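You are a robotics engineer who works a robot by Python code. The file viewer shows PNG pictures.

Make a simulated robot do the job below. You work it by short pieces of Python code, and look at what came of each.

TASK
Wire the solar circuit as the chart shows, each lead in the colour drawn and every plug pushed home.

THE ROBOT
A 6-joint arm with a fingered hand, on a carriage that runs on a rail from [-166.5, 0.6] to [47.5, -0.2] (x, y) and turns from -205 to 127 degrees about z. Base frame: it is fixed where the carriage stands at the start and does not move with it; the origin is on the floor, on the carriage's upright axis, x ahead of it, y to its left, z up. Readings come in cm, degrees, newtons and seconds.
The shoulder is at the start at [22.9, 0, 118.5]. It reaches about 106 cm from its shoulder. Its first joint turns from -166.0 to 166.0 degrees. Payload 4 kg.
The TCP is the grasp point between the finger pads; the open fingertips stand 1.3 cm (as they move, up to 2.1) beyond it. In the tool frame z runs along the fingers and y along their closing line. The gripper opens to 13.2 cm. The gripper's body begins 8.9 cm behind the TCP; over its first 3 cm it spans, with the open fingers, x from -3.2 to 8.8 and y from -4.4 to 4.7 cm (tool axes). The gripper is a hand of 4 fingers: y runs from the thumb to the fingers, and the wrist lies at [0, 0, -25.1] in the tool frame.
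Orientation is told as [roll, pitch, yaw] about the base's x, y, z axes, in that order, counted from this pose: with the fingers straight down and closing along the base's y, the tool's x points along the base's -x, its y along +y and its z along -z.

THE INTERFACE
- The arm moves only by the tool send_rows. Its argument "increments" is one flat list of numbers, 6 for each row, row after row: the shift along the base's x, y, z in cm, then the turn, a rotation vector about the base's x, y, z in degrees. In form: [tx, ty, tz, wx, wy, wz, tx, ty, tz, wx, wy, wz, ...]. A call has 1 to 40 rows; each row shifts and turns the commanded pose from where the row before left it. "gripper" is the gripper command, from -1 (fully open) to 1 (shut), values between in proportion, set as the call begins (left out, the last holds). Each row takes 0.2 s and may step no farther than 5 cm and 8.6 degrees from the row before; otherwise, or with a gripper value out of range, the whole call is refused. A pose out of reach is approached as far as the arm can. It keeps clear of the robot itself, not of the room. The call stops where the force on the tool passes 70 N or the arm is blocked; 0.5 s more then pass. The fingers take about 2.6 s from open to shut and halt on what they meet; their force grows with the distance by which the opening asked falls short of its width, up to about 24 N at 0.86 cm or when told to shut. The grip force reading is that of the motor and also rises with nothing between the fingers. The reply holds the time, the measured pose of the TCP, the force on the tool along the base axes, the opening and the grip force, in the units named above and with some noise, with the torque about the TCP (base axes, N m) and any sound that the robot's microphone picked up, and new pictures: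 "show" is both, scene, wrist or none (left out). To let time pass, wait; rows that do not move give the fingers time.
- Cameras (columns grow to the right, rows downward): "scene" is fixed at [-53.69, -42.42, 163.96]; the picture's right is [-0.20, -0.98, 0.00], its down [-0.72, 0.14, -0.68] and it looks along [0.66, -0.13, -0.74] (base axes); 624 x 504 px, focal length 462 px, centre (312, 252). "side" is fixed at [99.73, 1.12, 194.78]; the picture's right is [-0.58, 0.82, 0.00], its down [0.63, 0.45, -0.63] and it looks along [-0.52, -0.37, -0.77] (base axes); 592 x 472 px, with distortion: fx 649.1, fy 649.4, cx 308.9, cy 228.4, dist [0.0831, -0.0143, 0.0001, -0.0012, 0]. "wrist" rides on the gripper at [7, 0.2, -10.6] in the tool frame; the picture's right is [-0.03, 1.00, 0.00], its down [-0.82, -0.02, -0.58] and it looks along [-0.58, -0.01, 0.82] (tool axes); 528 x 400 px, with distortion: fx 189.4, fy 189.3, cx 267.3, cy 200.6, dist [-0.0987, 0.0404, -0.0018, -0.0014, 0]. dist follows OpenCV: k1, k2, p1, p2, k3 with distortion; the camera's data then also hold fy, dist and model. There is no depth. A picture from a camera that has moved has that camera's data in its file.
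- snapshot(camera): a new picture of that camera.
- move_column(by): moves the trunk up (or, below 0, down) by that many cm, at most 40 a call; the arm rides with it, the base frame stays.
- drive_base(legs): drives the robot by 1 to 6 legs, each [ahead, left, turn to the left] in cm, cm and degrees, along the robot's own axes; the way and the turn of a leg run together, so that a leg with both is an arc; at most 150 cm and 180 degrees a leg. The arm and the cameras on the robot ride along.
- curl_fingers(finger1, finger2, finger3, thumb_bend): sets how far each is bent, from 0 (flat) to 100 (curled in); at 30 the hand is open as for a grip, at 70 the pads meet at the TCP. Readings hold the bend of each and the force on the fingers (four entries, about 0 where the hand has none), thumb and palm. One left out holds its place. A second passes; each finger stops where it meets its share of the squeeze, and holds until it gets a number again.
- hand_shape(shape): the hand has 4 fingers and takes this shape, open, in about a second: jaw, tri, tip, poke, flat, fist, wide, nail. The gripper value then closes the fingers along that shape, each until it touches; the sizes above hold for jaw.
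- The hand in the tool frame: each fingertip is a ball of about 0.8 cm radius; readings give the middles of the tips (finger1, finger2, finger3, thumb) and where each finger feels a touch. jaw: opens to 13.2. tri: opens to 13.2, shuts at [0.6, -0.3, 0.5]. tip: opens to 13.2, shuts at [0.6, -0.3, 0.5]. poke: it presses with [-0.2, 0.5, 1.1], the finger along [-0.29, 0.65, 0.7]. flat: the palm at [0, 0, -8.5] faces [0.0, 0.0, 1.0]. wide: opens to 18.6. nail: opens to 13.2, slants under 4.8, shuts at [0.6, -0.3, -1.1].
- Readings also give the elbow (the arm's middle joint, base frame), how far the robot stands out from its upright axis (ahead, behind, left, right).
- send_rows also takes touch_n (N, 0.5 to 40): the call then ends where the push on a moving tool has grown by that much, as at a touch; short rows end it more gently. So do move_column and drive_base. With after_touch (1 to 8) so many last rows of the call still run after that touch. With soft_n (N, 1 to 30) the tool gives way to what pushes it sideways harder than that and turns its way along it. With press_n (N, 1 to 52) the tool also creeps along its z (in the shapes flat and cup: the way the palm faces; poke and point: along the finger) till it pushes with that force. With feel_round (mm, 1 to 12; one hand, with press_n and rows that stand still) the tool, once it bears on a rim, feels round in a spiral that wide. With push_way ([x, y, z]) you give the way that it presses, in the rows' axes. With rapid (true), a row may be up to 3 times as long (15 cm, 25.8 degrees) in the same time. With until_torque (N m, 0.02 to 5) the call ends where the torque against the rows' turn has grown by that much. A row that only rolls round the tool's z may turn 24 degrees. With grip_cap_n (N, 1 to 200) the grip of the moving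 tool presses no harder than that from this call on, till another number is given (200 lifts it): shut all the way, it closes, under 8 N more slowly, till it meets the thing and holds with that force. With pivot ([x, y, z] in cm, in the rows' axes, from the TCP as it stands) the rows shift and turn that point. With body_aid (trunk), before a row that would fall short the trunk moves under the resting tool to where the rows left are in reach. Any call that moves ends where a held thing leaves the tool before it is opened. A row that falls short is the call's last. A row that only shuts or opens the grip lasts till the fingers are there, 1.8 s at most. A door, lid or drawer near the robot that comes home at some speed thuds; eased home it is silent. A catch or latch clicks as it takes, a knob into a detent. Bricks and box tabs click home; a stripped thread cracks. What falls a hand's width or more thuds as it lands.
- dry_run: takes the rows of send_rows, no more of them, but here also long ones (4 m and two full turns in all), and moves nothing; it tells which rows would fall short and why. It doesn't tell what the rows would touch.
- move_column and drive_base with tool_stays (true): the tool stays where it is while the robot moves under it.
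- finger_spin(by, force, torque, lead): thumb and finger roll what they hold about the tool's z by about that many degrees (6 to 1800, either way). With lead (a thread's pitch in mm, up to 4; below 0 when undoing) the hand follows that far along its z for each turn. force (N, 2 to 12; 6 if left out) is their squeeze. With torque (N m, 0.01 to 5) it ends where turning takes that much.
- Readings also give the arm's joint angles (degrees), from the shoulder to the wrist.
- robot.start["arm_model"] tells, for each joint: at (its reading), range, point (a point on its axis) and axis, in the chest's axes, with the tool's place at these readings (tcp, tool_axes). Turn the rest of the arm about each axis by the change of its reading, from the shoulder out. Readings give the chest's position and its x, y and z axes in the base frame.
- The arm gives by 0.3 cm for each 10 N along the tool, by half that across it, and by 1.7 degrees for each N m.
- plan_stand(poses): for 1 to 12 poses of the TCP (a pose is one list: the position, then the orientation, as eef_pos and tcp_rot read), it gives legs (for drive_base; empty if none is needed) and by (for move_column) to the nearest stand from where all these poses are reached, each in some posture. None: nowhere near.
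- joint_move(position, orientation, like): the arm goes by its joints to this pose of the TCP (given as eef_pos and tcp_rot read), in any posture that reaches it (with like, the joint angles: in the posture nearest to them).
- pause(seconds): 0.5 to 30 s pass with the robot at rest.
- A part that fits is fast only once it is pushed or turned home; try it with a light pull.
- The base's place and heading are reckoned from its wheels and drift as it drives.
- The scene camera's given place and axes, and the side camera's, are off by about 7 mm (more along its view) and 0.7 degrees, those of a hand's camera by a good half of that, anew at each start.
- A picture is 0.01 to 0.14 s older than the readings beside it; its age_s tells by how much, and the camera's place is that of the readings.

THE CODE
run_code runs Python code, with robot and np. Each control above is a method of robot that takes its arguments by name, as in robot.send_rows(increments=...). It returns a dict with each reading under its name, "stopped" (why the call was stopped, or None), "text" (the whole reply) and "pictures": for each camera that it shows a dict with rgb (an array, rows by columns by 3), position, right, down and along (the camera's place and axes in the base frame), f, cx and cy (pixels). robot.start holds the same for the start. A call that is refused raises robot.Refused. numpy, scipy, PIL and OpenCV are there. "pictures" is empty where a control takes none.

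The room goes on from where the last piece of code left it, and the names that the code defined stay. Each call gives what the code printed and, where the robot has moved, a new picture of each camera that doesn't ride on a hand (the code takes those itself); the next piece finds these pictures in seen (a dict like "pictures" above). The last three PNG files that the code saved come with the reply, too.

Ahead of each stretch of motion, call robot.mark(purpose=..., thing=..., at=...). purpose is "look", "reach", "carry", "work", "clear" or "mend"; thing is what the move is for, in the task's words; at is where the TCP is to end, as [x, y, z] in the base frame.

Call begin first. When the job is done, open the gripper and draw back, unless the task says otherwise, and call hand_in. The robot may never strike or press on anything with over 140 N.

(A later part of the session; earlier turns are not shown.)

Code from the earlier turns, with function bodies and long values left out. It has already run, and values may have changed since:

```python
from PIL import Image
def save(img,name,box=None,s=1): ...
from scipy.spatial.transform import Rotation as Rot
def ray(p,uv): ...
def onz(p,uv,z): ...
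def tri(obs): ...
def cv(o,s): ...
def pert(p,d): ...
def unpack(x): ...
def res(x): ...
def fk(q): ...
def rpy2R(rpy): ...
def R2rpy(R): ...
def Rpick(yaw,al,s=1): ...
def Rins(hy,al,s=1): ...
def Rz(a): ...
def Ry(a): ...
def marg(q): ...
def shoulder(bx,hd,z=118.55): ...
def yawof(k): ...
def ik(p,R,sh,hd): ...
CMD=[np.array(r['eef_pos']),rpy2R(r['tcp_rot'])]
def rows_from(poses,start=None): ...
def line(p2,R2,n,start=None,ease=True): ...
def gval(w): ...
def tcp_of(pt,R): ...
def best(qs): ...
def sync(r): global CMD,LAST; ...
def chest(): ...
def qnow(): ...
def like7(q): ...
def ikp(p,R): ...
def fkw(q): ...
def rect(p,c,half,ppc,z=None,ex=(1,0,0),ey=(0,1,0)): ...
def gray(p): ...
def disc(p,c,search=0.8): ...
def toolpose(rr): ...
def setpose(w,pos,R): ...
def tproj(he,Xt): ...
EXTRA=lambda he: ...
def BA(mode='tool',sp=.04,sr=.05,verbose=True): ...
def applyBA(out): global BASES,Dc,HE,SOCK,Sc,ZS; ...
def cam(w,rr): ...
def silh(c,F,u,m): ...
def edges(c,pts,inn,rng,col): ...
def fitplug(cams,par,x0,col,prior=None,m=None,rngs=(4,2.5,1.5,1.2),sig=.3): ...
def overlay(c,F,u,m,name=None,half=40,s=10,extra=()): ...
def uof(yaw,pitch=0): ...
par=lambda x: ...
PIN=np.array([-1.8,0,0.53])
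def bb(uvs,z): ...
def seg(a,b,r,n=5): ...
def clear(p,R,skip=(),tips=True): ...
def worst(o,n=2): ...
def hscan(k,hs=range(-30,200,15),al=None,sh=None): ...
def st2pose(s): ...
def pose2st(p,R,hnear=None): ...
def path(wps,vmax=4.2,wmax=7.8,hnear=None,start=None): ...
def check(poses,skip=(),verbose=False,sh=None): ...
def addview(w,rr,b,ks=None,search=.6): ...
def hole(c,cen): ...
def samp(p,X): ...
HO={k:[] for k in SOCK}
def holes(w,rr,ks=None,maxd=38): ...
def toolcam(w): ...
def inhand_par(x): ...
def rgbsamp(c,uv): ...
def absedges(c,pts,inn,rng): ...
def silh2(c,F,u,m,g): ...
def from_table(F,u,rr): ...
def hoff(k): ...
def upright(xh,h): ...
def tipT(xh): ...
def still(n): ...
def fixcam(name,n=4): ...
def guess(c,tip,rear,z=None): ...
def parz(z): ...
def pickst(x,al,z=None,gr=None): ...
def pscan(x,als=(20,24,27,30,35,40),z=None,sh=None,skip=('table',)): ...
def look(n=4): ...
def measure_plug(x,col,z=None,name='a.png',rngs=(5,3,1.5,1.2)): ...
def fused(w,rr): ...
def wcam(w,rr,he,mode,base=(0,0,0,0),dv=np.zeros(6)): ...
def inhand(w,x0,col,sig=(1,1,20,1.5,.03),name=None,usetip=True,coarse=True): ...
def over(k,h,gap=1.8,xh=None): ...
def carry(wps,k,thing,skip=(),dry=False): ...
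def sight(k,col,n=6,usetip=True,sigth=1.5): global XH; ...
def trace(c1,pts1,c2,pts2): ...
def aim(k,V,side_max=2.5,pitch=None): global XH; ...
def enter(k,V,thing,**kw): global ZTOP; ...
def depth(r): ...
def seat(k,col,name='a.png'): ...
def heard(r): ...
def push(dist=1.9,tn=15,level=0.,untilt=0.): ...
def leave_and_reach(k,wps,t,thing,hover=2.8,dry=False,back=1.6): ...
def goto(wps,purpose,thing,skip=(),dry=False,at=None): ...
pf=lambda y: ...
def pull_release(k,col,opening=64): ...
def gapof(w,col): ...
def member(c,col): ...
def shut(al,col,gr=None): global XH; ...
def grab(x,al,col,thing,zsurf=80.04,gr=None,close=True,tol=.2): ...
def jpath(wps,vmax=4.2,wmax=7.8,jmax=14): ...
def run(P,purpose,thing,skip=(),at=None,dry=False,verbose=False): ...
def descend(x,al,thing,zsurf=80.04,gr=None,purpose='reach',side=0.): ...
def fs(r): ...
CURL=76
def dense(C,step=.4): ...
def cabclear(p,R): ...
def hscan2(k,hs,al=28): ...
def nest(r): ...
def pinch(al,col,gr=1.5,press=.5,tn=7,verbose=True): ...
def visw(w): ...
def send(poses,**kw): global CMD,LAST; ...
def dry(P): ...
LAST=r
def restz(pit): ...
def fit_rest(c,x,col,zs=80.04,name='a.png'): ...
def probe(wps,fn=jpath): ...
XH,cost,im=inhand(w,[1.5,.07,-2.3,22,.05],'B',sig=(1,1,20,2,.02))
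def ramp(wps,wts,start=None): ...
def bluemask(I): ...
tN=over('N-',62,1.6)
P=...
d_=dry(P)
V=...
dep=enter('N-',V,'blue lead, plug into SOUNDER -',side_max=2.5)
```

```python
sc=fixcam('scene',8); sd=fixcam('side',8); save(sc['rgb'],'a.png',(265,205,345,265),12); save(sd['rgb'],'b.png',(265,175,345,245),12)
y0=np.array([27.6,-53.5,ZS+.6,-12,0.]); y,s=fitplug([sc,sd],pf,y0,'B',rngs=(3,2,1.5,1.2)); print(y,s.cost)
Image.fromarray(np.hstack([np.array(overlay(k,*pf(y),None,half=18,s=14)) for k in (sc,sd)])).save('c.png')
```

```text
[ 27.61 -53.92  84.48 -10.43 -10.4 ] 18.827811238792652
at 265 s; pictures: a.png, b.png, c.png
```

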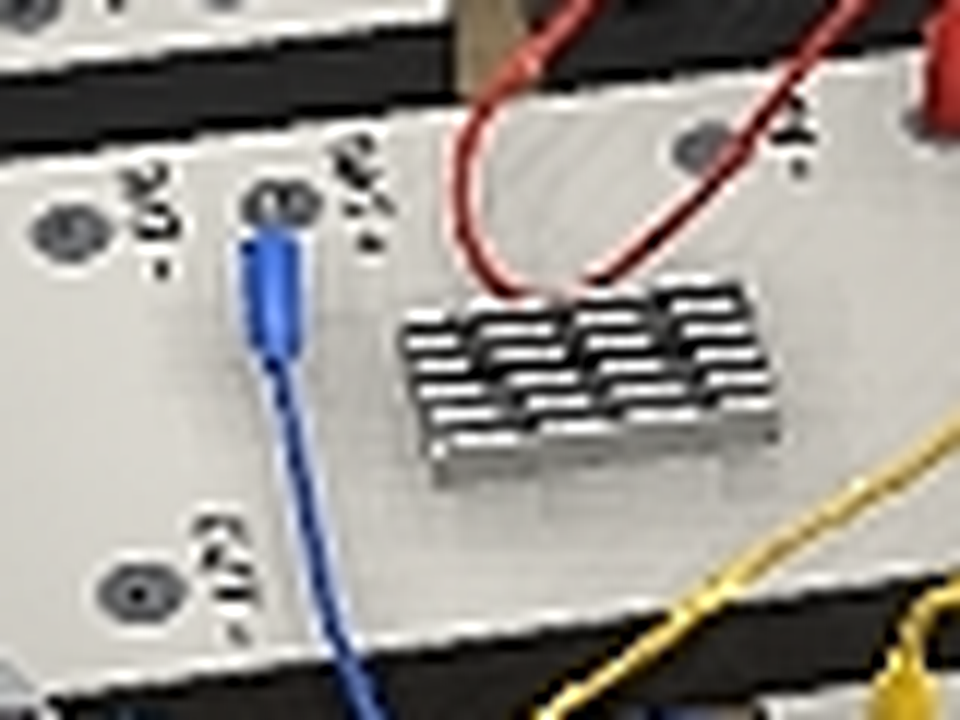

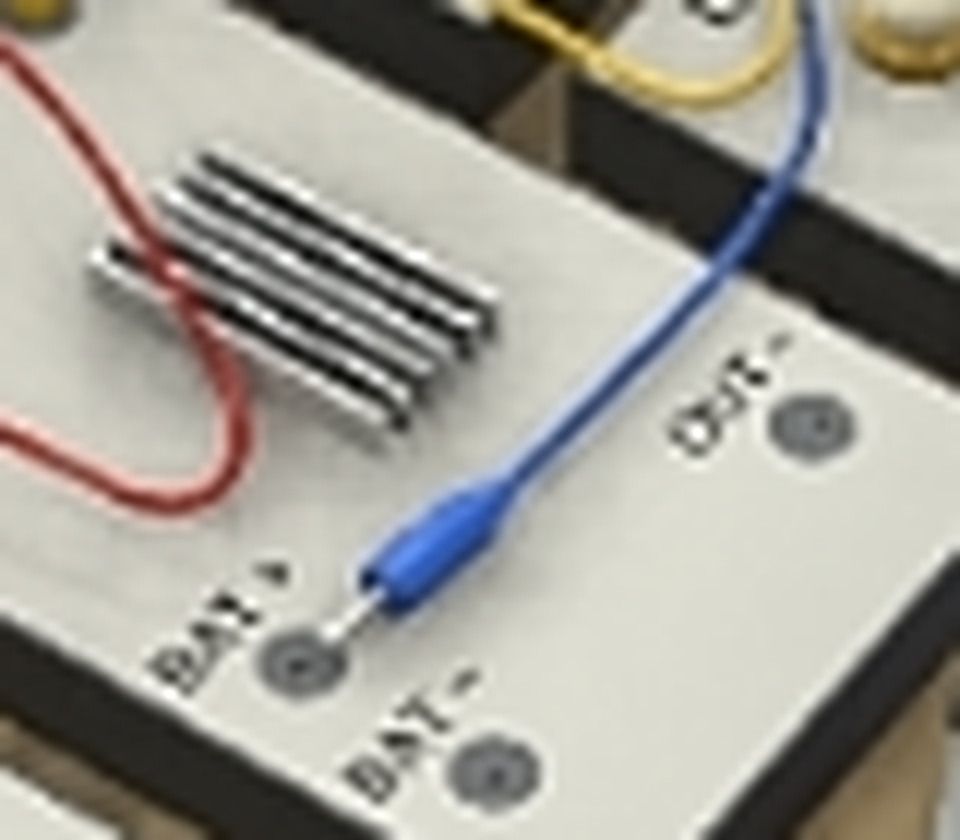

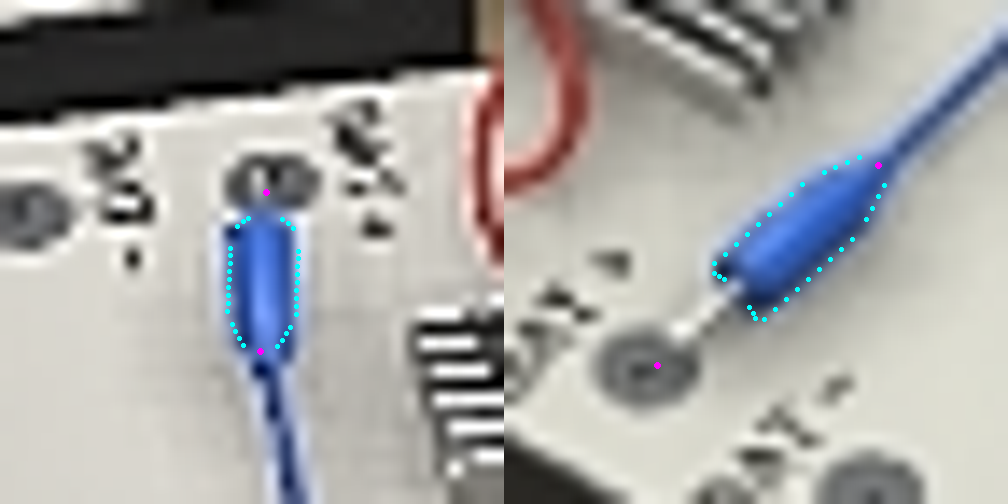

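```python
xB2=np.array([27.5,-53.6,-11.]); s0=pose2st(*CMD); t=pickst(xB2,62,ZS,1.7); t[2]=ZS+1.02; print(t)
p,R=st2pose(t); print(np.round(ikp(p,R)),worst(clear(p,R,('table','modules','board'))),cabclear(p,R))
P=path([[*(s0[:3]+uof(s0[3])*1.5+[0,0,3]),s0[3],s0[4]],[6,-46.5,96,50,12],[18,-50,98,15,-12],[t[0]-.7,t[1]+.2,t[2]+7,t[3],t[4]],[t[0]-.2,t[1],t[2]+4,t[3],t[4]]])
print([cabclear(*p)['red S+'][0] for p in P],dry(P))
if run(P,'reach','blue lead, second plug',skip=('N-',),at=st2pose(t)[0]):
    xB2=measure_plug(xB2,'B',ZS+.585); w,c=look(3); save(w['rgb'],'b.png',None,2); o=fit_rest(c,xB2,'B',ZS,'c.png')
```

```text
[ 25.83 -53.28  85.25 -11.   -28.  ]
[107.  26.  96.  19.  80. -53.] [('sink', -0.2), ('plug IN+', 4.1)] {'red S+': (0.1, [1.8, 9.3, -3.4])}
[16.3, 16.5, 16.5, 16.0, 14.9, 13.7, 12.4, 11.3, 10.5, 9.8, 8.9, 7.7, 5.9, 2.6, 1.0] ['every row is in reach']
rows 15 margin 21.0 max step 12.0 min|J5| 49.0 end [107  24  93  19  85 -51] [('modules', 3.0), ('lamp', 4.0), ('sink', 5.2)]
{'time': 269.0, 'stopped': None, 'contact_force': [0.2, 0.6, -0.8], 'grip_force': 0.1, 'joint angles': [107.1, 23.5, 0.0, 93.1, 19.2, 84.8, -51.2]}
plug [ 27.52 -53.7   -6.68] cost 2.4
[(np.float64(2.0), 0, [27.52, -53.7, -6.67]), (np.float64(3.1), -4, [27.5, -53.7, -6.64]), (np.float64(5.4), -8, [27.47, -53.69, -6.65]), (np.float64(7.8), -12, [27.45, -53.69, -6.69]), (np.float64(10.8), -16, [27.42, -53.69, -6.69])]
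at 269 s; pictures: scene, side, a.png, b.png, c.png
```

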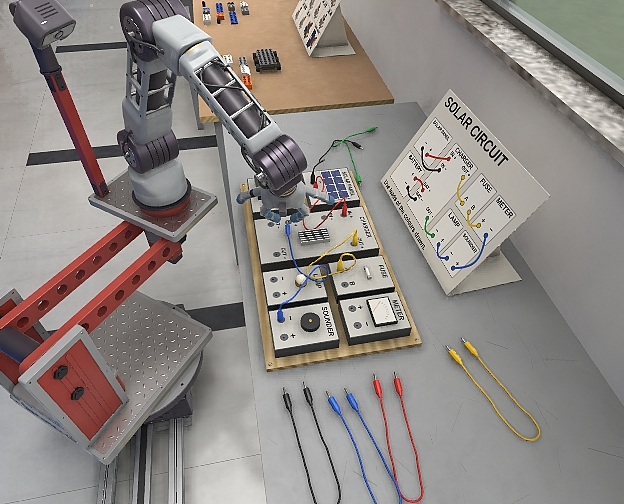

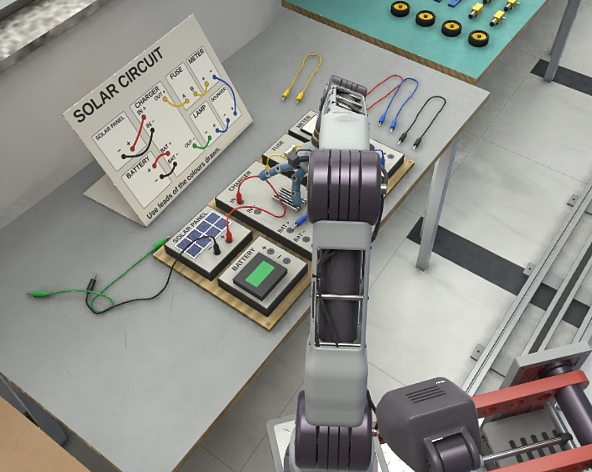

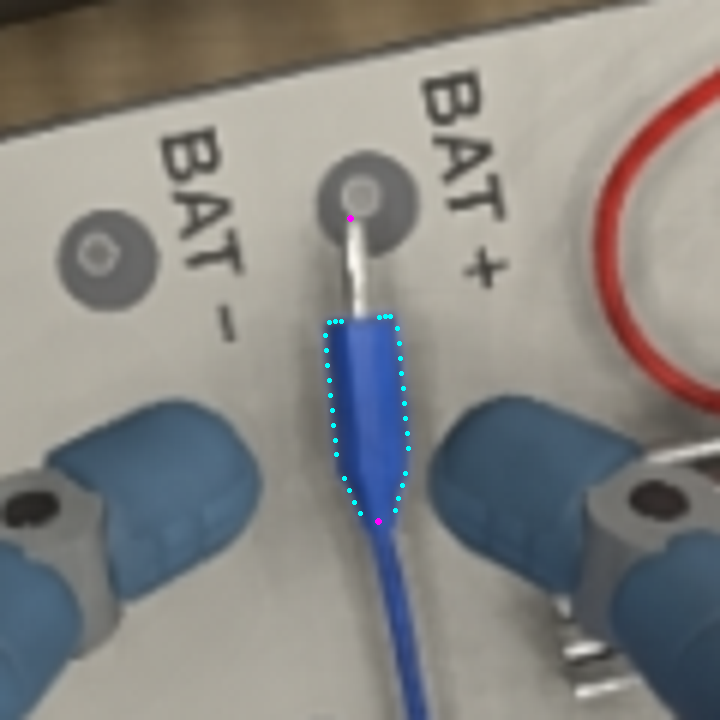

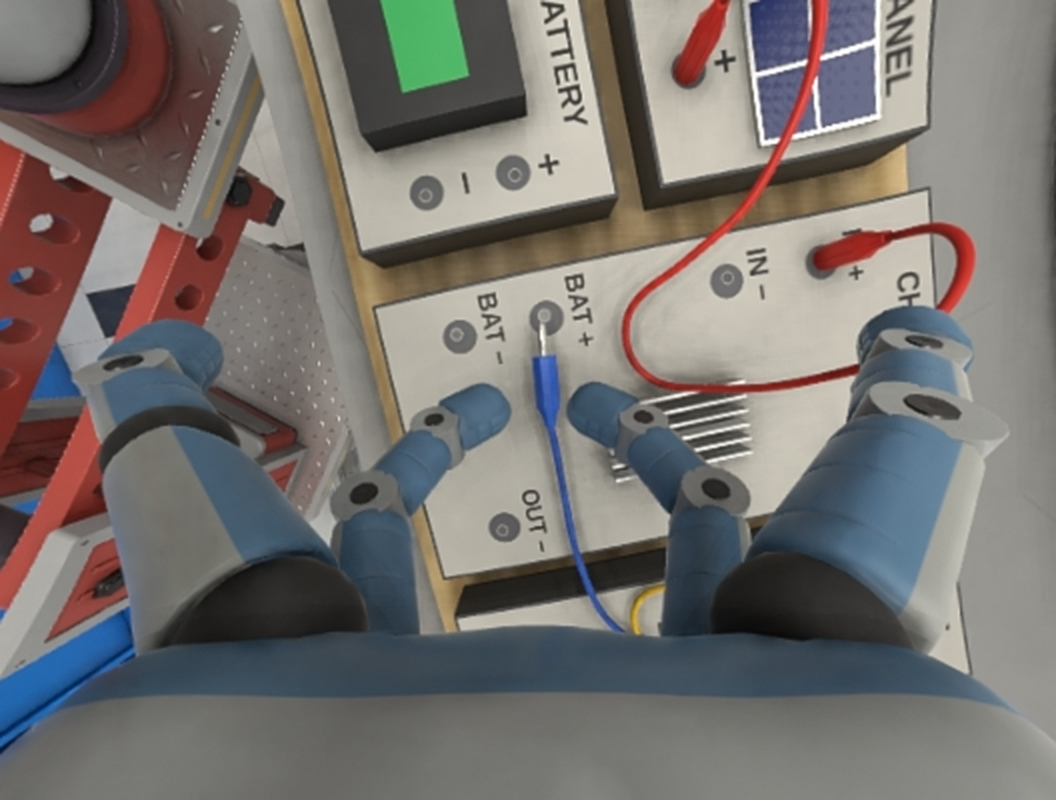

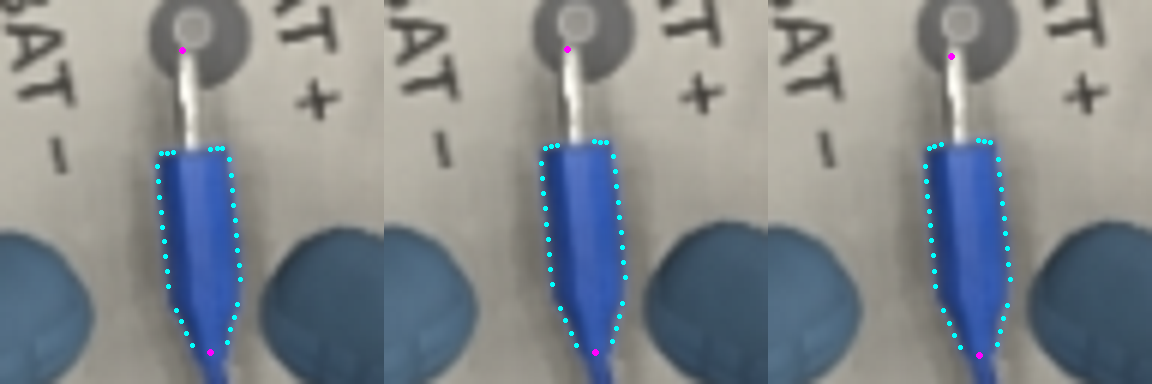

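```python
g=pickst(xB2,58,ZS,1.55)[:2]; w=robot.snapshot(camera='wrist')['pictures']['wrist']; pf_,Rf=fused(w,LAST); off=CMD[0]-pf_; print(off)
W=[[g[0],g[1]+.1,ZS+2.6,3,-31],[g[0],g[1]+.1,ZS+1.5,4,-32],[g[0],g[1]+.15,ZS+1.12,4,-32],[g[0],g[1]+.7,ZS+1.08,4,-33],[g[0],g[1]+1.4,ZS+1.06,4,-37],[g[0],g[1]+2.1,ZS+1.04,4,-43],[g[0]-.05,g[1]+2.8,ZS+1.02,4,-49],[g[0]-.1,g[1]+3.4,ZS+1.0,4,-54],[g[0]-.1,g[1]+3.15,ZS+1.0,4,-56]]
P=[(p+off,R) for p,R in map(st2pose,map(np.array,W))]; P=line(*P[0],2,ease=False)+P[1:]
print([(worst(clear(*p,('table','modules','board')),1),cabclear(*p)['red S+'][0]) for p in P]); check(P)
robot.mark(purpose='reach',thing='blue lead, second plug: slide it clear of the heat sink',at=list(map(float,P[-1][0])))
r=send(P+[P[-1]],touch_n=4); print(r['stopped'],fs(r))
s0=pose2st(*CMD); xB2=measure_plug(np.array([s0[0]+1.55,s0[1],2.]),'B',ZS+.585); w,c=look(3); save(w['rgb'],'b.png',None,2); o=fit_rest(c,xB2,'B',ZS,'c.png'); print(s0)
```

```text
[-0.06 -0.2   0.06]
[([('sink', 2.0)], 1.3), ([('sink', 1.2)], 1.9), ([('sink', 0.6)], 1.2), ([('sink', 0.4)], 1.0), ([('sink', 0.4)], 1.4), ([('sink', 0.2)], 1.5), ([('sink', 0.3)], 1.7), ([('sink', 0.6)], 2.1), ([('sink', 0.9)], 2.4), ([('sink', 0.6)], 2.1)]
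rows 10 margin 5.0 max step 6.0 min|J5| 87.0 end [111  41  81  22 110 -68] [('sink', 0.6), ('modules', 1.6), ('plug IN+', 3.4)]
None (272.5, [0.2, -0.2, -0.6], [0.1, 0.0], [[-1.85, 1.76, 0.48], [-1.76, -1.81, 0.46]], [None, None], [64.0, 64.0])
plug [ 27.14 -50.81   7.63] cost 8.3
[(np.float64(6.8), 0, [27.16, -50.81, 7.6]), (np.float64(7.2), -4, [27.13, -50.81, 7.43]), (np.float64(7.9), -8, [27.1, -50.82, 7.15]), (np.float64(9.7), -12, [27.07, -50.82, 6.89]), (np.float64(12.1), -16, [27.02, -50.83, 6.71])]
[ 25.82 -50.57  85.29   4.   -56.  ]
at 273 s; pictures: scene, side, a.png, b.png, c.png
```

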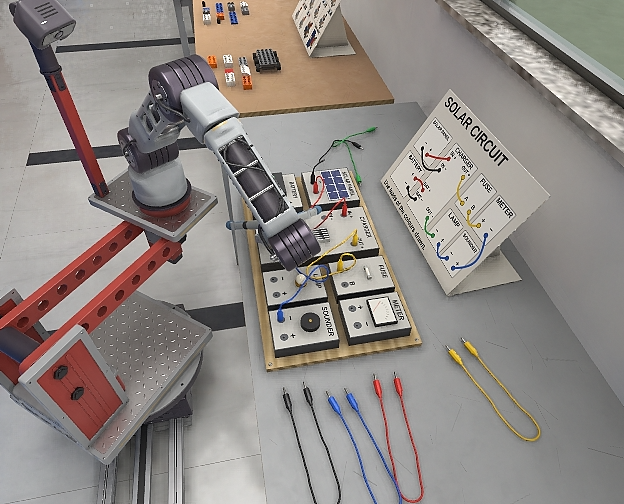

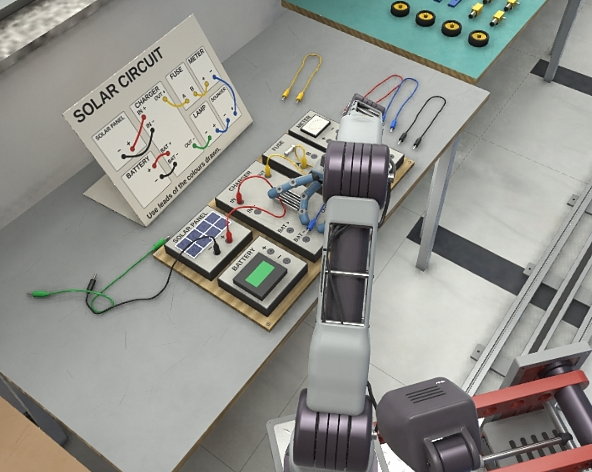

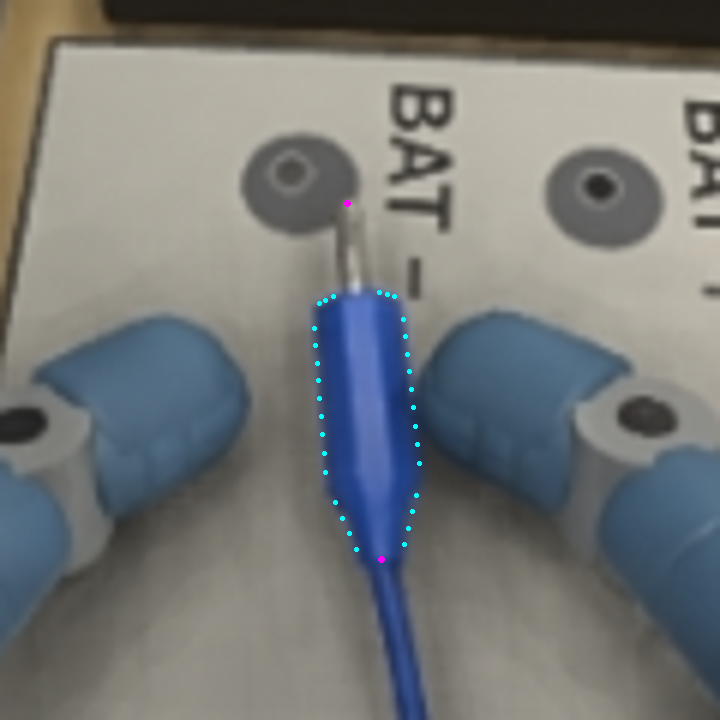

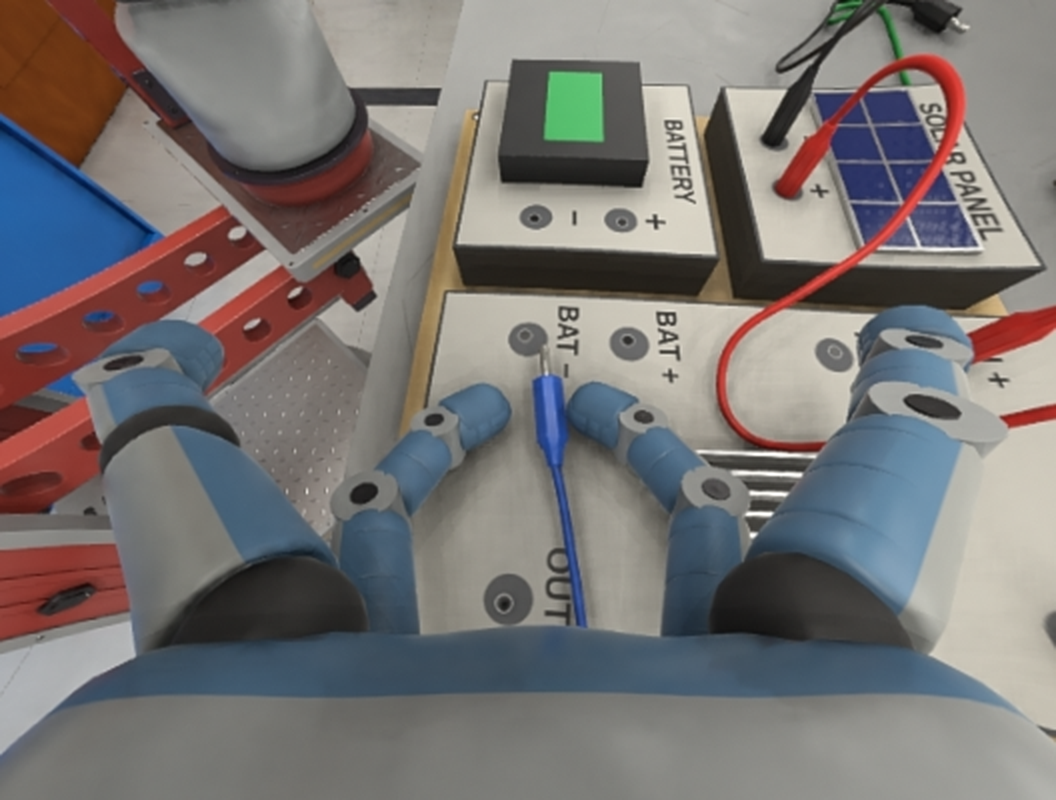

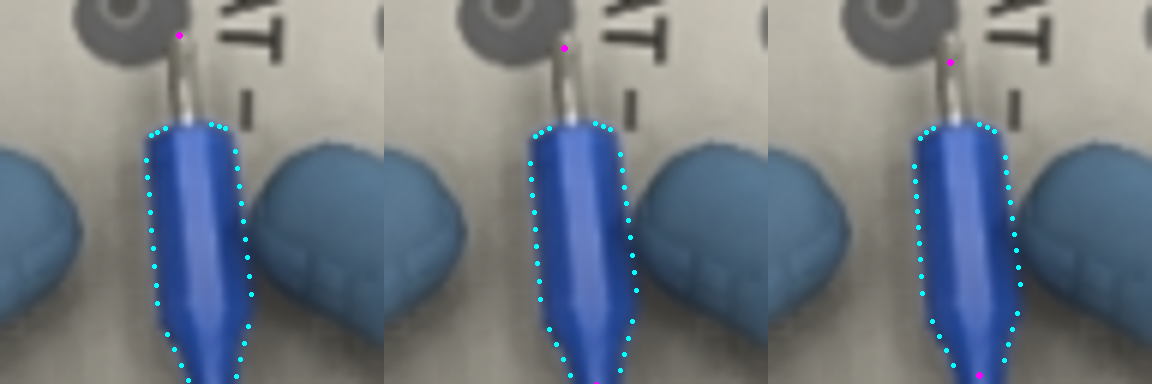

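```python
def lowpinch(x,al,col,thing,zs=80.04,gr=1.5,press=.36,h=None,side=0.,pre=67):
    t=pickst(x,al,zs,gr); t[2]=zs+.97
    if h is not None: t[3]=h
    w=robot.snapshot(camera='wrist')['pictures']['wrist']; pf_,Rf=fused(w,LAST); p,R=st2pose(t); p=p+R[:,1]*side; p=CMD[0]+p-pf_; R=R@Rf.T@CMD[1]
    robot.mark(purpose='reach',thing=thing,at=list(map(float,p)))
    dz=CMD[0][2]-p[2]
    P=line(p+[0,0,min(dz*.5,1.1)],R,max(1,int(np.ceil(dz/1.1))-1),ease=False) if dz>1 else []
    P+=[(p+[0,0,z],R) for z in ((.6,.25,0,0) if dz>1 else (0,0))]
    r=send(P,touch_n=3); print('down',r['stopped'] is not None,fs(r))
    if r['stopped']: return False
    r=robot.curl_fingers(finger2=pre,finger3=pre); globals()['LAST']=r; print('light',fs(r))
    d=.97-.83+press; r=send([(p-[0,0,d*i/3],R) for i in (1,2,3,3,3)],touch_n=13); print('pressed',r['stopped'] is not None,r.get('mean force'),fs(r))
    w=robot.snapshot(camera='wrist')['pictures']['wrist']; pm,Rm=fused(w,r); print('pinch over surface',round((pm+Rm@PIN)[2]-zs,2))
    ok=shut(al,col,gr); print(fs(LAST),nest(LAST)); return ok
lowpinch(o[0][2],32,'B','blue lead, second plug',ZS,1.45,h=6.5)
```

```text
down False (273.5, [-0.7, 0.5, -0.3], [0.0, 0.0], [[-1.85, 1.76, 0.48], [-1.76, -1.81, 0.46]], [None, None], [64.0, 64.0])
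light (274.4, [0.0, 0.1, -0.1], [0.1, 0.1], [[-1.76, 1.31, 0.46], [-1.76, -1.3, 0.43]], [None, None], [67.0, 67.0])
pressed True [0.07, -1.07, 11.27] (276.1, [0.4, 0.0, 0.8], [0.2, 0.3], [[-1.76, 1.31, 0.46], [-1.76, -1.3, 0.43]], [None, None], [67.0, 67.0])
pinch over surface 0.91
[0.0, 7.3, 7.1, 0.1, 0.0, 0.0] [[-1.81, 1.1, 0.45], [-1.79, -1.12, 0.34]] [None, [-1.89, 0.52, 0.47], [-2.03, -0.64, 0.46], None]
in hand [ 1.12  0.    0.06 31.97 -0.26] 11.4
(277.2, [-0.5, 0.3, 0.0], [7.3, 7.1], [[-1.81, 1.1, 0.45], [-1.79, -1.12, 0.34]], [[-1.89, 0.52, 0.47], [-2.03, -0.64, 0.46]], [69.0, 69.0]) (-0.36, 2.22)
at 277 s; pictures: scene, side, a.png
```

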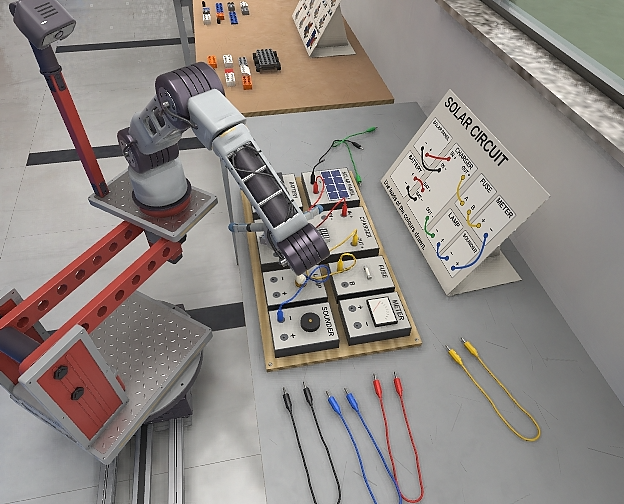

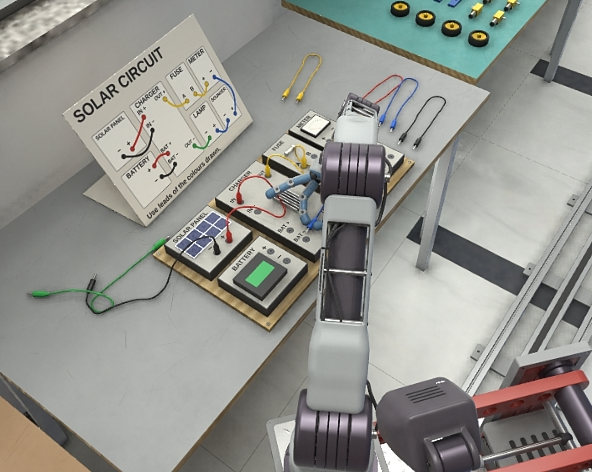

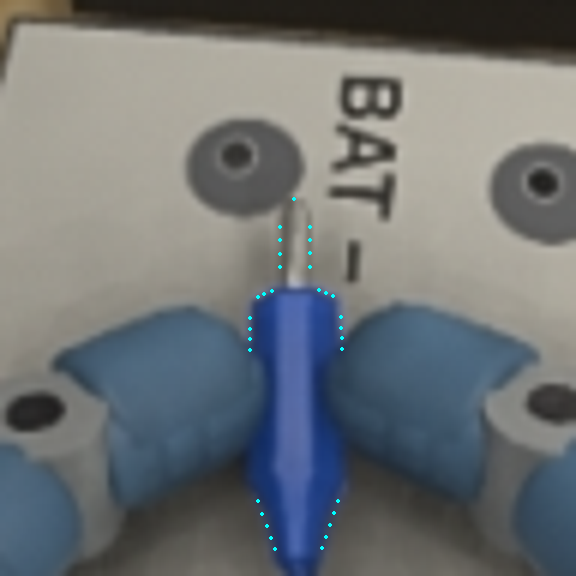

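```python
sc=fixcam('scene',3); save(sc['rgb'],'a.png',(250,220,380,340),8)
GR=1.5
hscan2('L+',(-100,-90,-75,-60,-45,-30,-20,-10,0,10,20,30,45,60,70),30)
```

```text
L+ -100 (array([104,  47,  60, -20,  95,  48]), 20) [('plug N-', 0.3), ('sounder', 0.4)] {'red S+': (8.9, [1.8, -10.1, -1.3])}
L+ -90 (array([103,  44,  66, -23,  89,  42]), 26) [('sounder', -0.8), ('plug N-', 1.1)] {'red S+': (9.2, [1.8, -9.3, -3.4])}
L+ -75 (array([101,  39,  75, -28,  80,  32]), 35) [('sounder', -0.8), ('plug FA', 0.9)] {'red S+': (10.3, [1.8, -9.3, -3.4])}
L+ -60 (array([100,  34,  84, -32,  70,  23]), 45) [('sounder', -0.1), ('plug FA', 2.4)] {'red S+': (8.8, [7.4, 0.2, -11.0])}
L+ -45 (array([100,  29,  92, -35,  60,  13]), 55) [('lamp', 2.0), ('sounder', 2.4)] {'red S+': (7.1, [7.4, 0.2, -11.0])}
L+ -30 (array([101,  25, 100, -38,  50,   3]), 47) [('lamp', 1.0), ('sink', 4.1)] {'red S+': (7.1, [7.4, 0.2, -11.0])}
L+ -20 (array([102,  22, 104, -38,  43,  -6]), 43) [('lamp', 0.5), ('plug FA', 3.5)] {'red S+': (8.0, [7.4, 0.2, -11.0])}
L+ -10 (array([104,  20, 108, -38,  36, -16]), 39) [('lamp', 0.2), ('plug FA', 3.3)] {'red S+': (9.1, [7.4, 0.2, -11.0])}
L+ 0 (array([106,  18, 111, -34,  30, -29]), 36) [('lamp', 0.1), ('plug FA', 3.4)] {'red S+': (10.7, [7.4, 0.2, -11.0])}
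L+ 10 (array([109,  17, 113, -26,  24, -47]), 34) [('lamp', 0.3), ('plug FA', 4.5)] {'red S+': (10.0, [1.8, 9.3, -3.4])}
L+ 20 (array([112,  16, 114, -12,  21, -71]), 33) [('lamp', 0.6), ('sink', 4.6)] {'red S+': (9.3, [1.8, 9.3, -3.4])}
L+ 30 (array([ 115,   16,  114,    6,   20, -100]), 33) [('lamp', 0.9), ('sink', 3.9)] {'red S+': (9.0, [1.8, 10.1, -1.3])}
L+ 45 (array([ 119,   17,  112,   28,   25, -137]), 35) [('lamp', 1.6), ('sink', 3.8)] {'red S+': (9.3, [1.8, 10.1, -1.3])}
L+ 60 (array([ 123,   19,  109,   37,   34, -160]), 12) [('lamp', 2.4), ('plug N-', 2.9)] {'red S+': (10.7, [1.8, 10.1, -1.3])}
L+ 70 (array([ 125,   22,  105,   38,   41, -171]), 1) [('plug N-', 2.3), ('lamp', 3.0)] {'red S+': (12.0, [1.8, 10.1, -1.3])}
at 277 s; pictures: a.png
```

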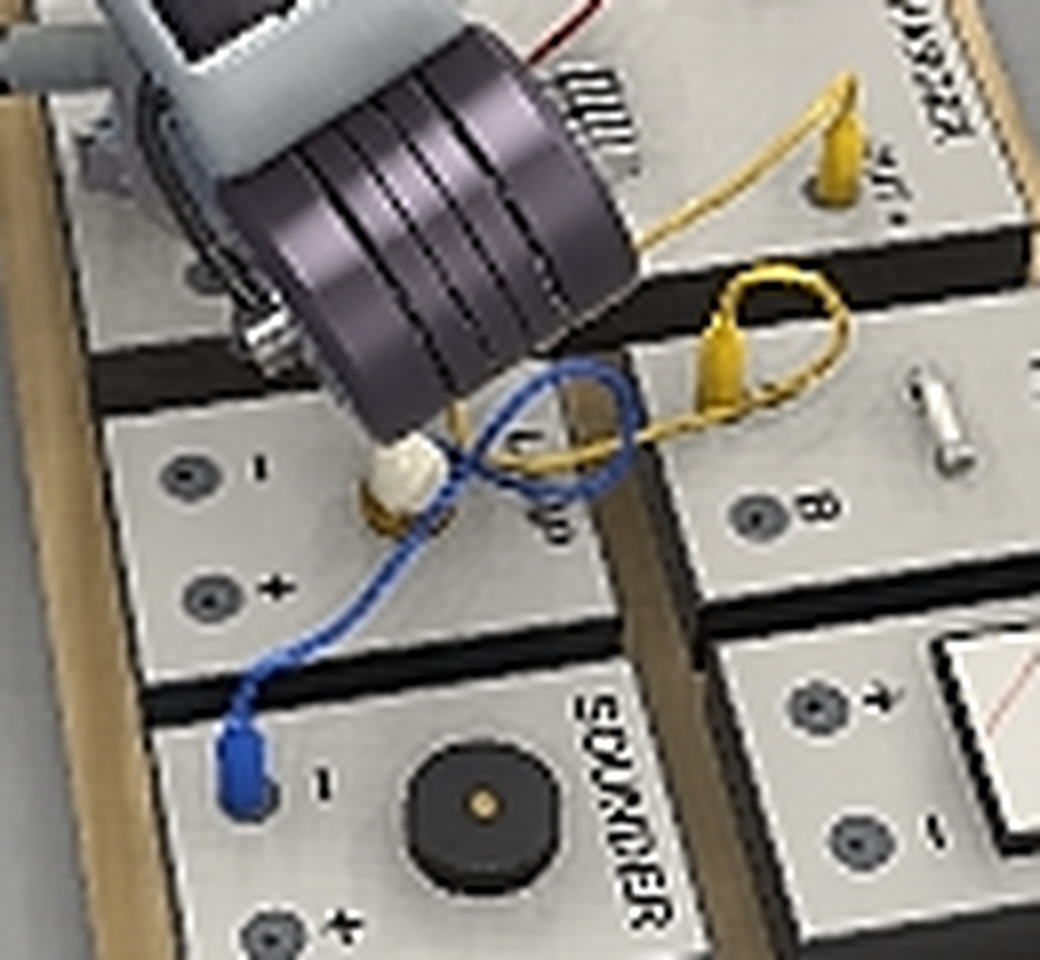

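```python
s0=pose2st(*CMD); XH[3]=34; tL=over('L+',55,1.3)
P=path([[s0[0]-.8,s0[1],s0[2]+3,s0[3]+2,s0[4]+6],[18,-49.5,97,30,-24],[10,-48,98,52,18],[tL[0]+.2,tL[1],tL[2]+2.5,55,tL[4]],tL]); d_=dry(P); print(d_)
if d_==['every row is in reach'] and run(P,'carry','blue lead, plug for LAMP +'):
    print(fs(LAST),nest(LAST)); V=sight('L+','B',n=2,sigth=2.5)
```

```text
['every row is in reach']
rows 16 margin 3.0 max step 14.0 min|J5| 31.0 end [ 123   16  112   41   31 -160] [('sink', 2.2), ('modules', 2.6), ('lamp', 4.4)]
{'time': 281.0, 'stopped': None, 'contact_force': [0.4, -0.1, -1.1], 'grip_force': 5.8, 'joint angles': [122.6, 16.1, 0.0, 111.5, 41.6, 30.9, -159.7]}
(281.0, [0.4, -0.1, -1.1], [6.5, 5.8], [[-1.8, 1.02, 0.37], [-1.75, -1.02, 0.32]], [[-2.01, 0.48, 0.45], [-2.01, -0.54, 0.49]], [70.0, 70.0]) (-0.53, 2.04)
in hand [ 1.12  0.    0.06 34.   -0.26] -> [ 1.05 -0.02 -0.34 37.6  -0.27] 14.4 disc (array([-0.06, -0.07,  0.  ]), 0.012, 0.824)
hole [-0.1  0.1  0. ] 0.84 before [[-0.06, 0.13, 0.96, 33.24], [-0.08, 0.12, 0.96, 30.61], [-0.08, 0.1, 0.84, 15.94]]
at 281 s; pictures: scene, side, a.png, b.png
```

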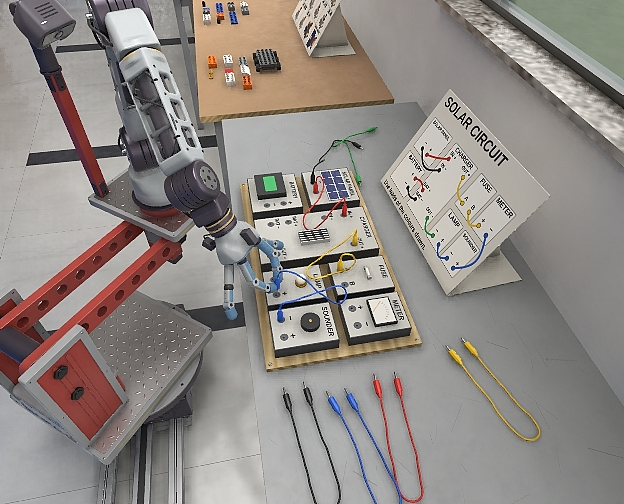

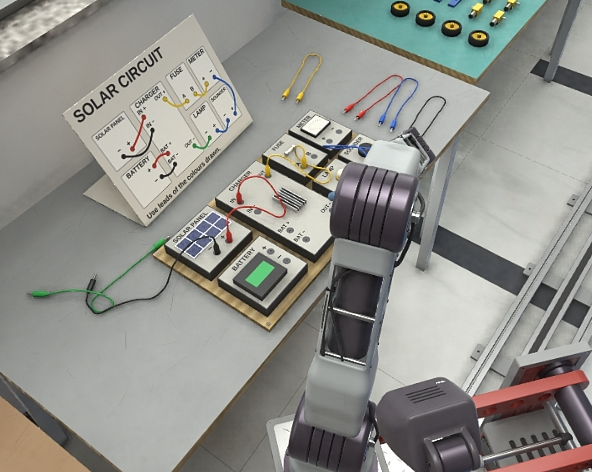

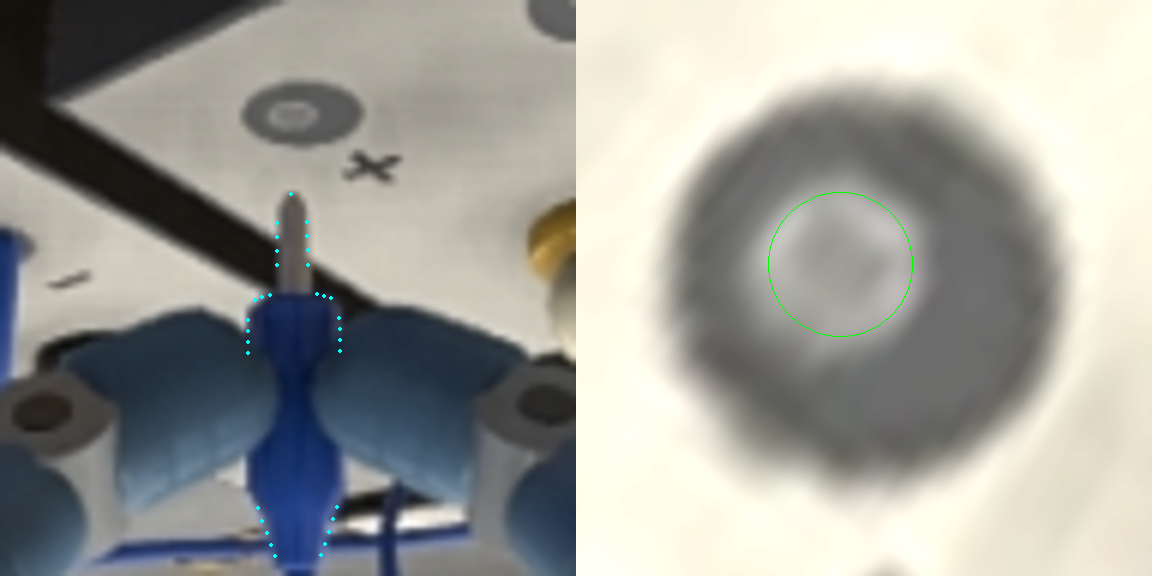

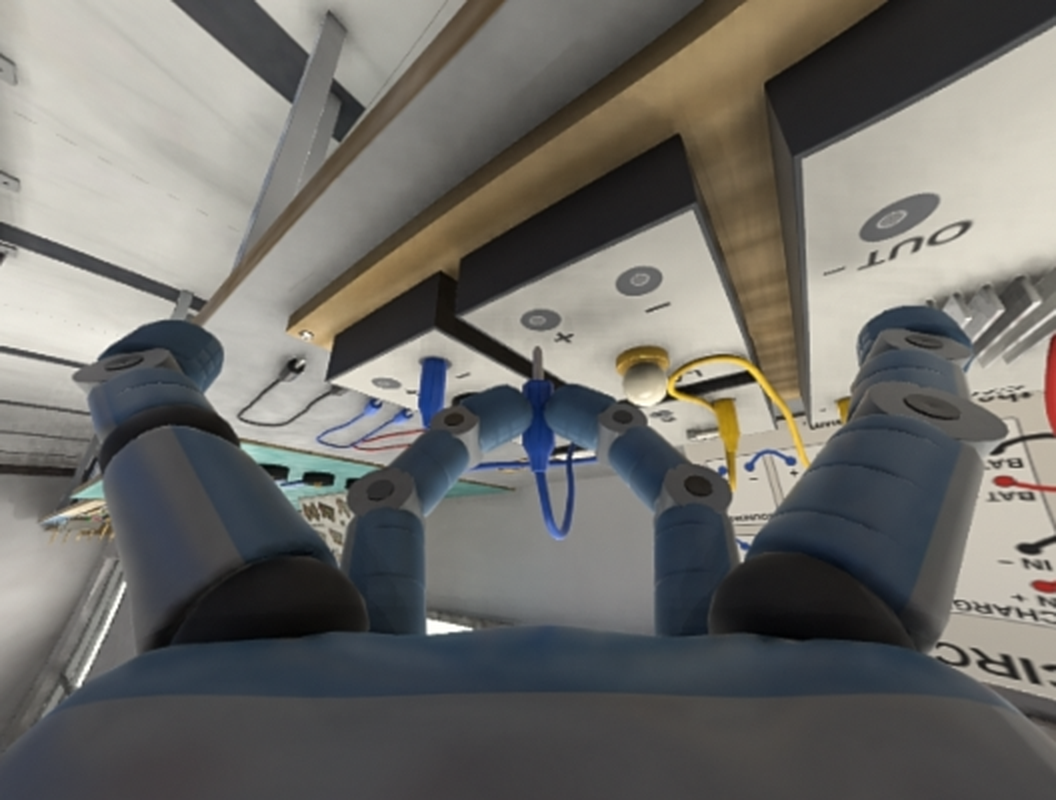

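```python
x0=V['xh'].copy(); x0[4]=-.54
x2,cost,im=inhand(V['w'],x0,'B',sig=(1,1,20,2,.02),coarse=False); print(x2,cost); V['xh']=x2
dp,dR,H=aim('L+',V,side_max=2.5,pitch=35); p=CMD[0]+dp; R=dR@CMD[1]; ZTOP=V['p'][2]+dp[2]; print(dp)
robot.mark(purpose='work',thing='blue lead, plug into LAMP +',at=list(map(float,V['p']+dp-[0,0,1.6])))
r=send([(p+[0,0,z],R) for z in (.9,.5,.2,-.15,-.5,-.8,-1.05,-1.2)],touch_n=7); print(fs(r)); dep=depth(r)
w,c=look(1); save(w['rgb'],'a.png',(200,140,340,280),6)
```

```text
[ 1.12 -0.04  0.03 39.51 -0.54] 11.982290869696994
[ 0.19  0.19 -1.15]
(283.0, [0.4, -0.2, 2.7], [7.6, 6.9], [[-1.75, 0.99, 0.34], [-1.81, -0.98, 0.25]], [[-1.94, 0.53, 0.36], [-1.97, -0.54, 0.47]], [70.0, 70.0])
depth 0.93 stopped False F [0.4, -0.2, 2.7] fingers [0.0, 7.6, 6.9, 0.1, 0.0, 0.0] []
at 283 s; pictures: scene, side, a.png
```

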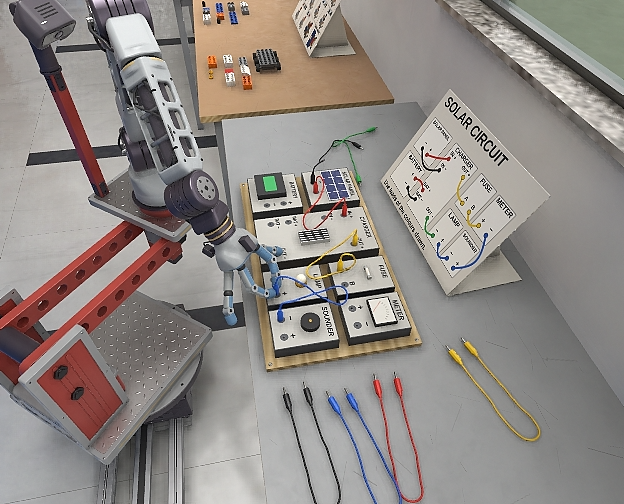

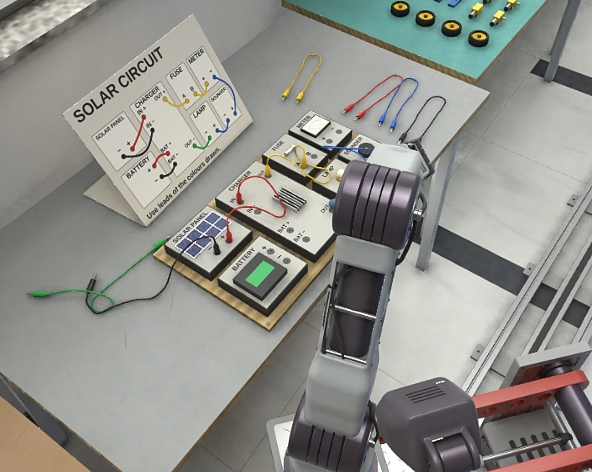

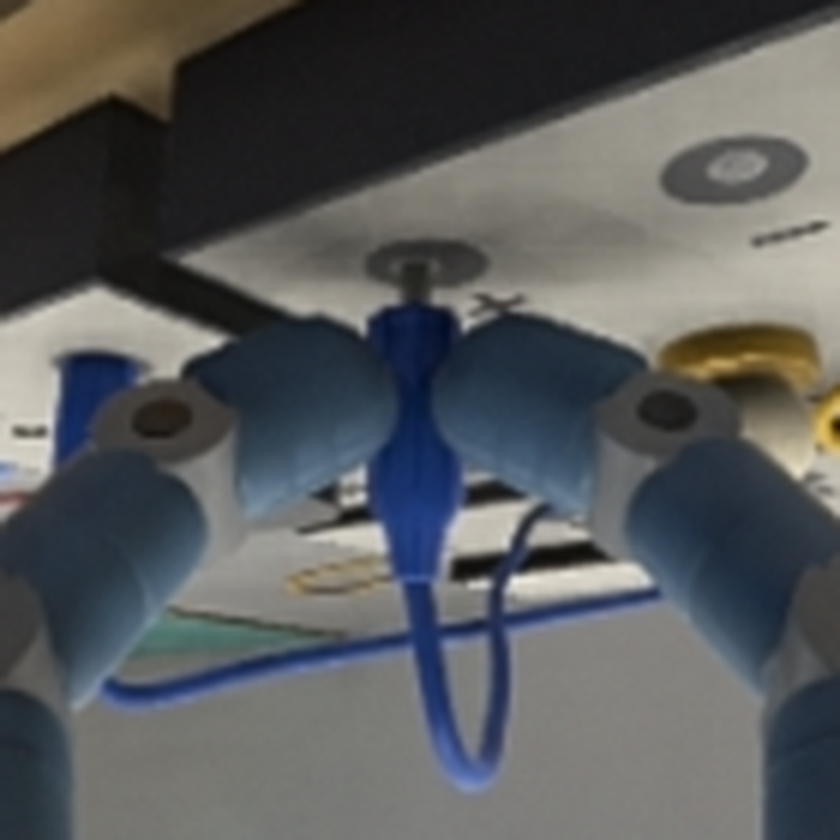

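```python
def regrip_push(k,col,H,thing,tilt=25,height=2.3):
    global XH
    robot.mark(purpose='work',thing=thing+': take it higher and press home',at=list(map(float,CMD[0]-[0,0,.3])))
    r=robot.curl_fingers(finger2=65.5,finger3=65.5); globals()['LAST']=r
    w,c=look(2); save(w['rgb'],'b.png',(200,140,340,280),6); pm,Rm=w['fz']; sm=pose2st(pm,Rm); print('open',r['finger forces'],'pinch - hole',sm[:3]-H,sm[3:])
    R=Rins(sm[3],tilt)@Rm.T@CMD[1]; pin=CMD[0]+CMD[1]@PIN+(H+[0,0,height]-sm[:3]); R0=CMD[1]
    Rh=Rot.from_matrix(np.array([R0,R])).mean().as_matrix(); ph=(pin+CMD[0]+R0@PIN)/2
    r=send([(ph-Rh@PIN,Rh),(pin-R@PIN,R),(pin-R@PIN,R)])
    XH=np.array([1.5,0,0,tilt,0.]); r=robot.curl_fingers(finger2=CURL,finger3=CURL); sync(r); print('shut',fs(r),nest(r))
    x2,F=seat(k,col); XH=x2
    if r['grip_force']<5 or F[2]>1.15: return False
    r=push(F[2]+.95,16); print(fs(r)); x2,F=seat(k,col)
    if heard(r) and F[2]<.2: return pull_release(k,col)
    return False
ok=regrip_push('L+','B',H,'blue lead, plug in LAMP +')
```

```text
open [0.0, 0.0, 0.0, 0.1, 0.0, 0.0] pinch - hole [0.23 0.4  1.7 ] [55.02 34.92]
shut (286.5, [-0.9, 0.2, -0.2], [6.7, 7.2], [[-1.79, 1.08, 0.44], [-1.9, -1.2, 0.42]], [[-2.05, 0.63, 0.49], [-1.74, -0.6, 0.42]], [68.0, 68.0]) (-0.12, 2.28)
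in hand [ 1.53 -0.03 -2.23 24.52 -0.  ] body front [-0.07  0.16  0.75]
depth 1.14 stopped False F [2.0, 0.7, 11.9] fingers [0.1, 11.2, 9.7, 0.0, 0.0, 0.1] ['heard: snap']
None
(288.3, [2.0, 0.7, 11.9], [11.2, 9.7], [[-1.81, 1.16, 0.26], [-1.77, -1.15, 0.34]], [[-1.9, 0.61, 0.49], [-1.85, -0.58, 0.33]], [69.0, 69.0])
in hand [ 1.33  0.02  0.05 25.01 -0.  ] body front [-0.12  0.14  0.02]
pull [0.96, 0.83, 0.18] []
pull [0.96, 1.35, 0.34] []
in hand [ 1.62 -0.02 -0.93 24.45 -0.01] body front [-0.15  0.07  0.05]
NOT RELEASED
at 290 s; pictures: scene, side, b.png, a.png
```

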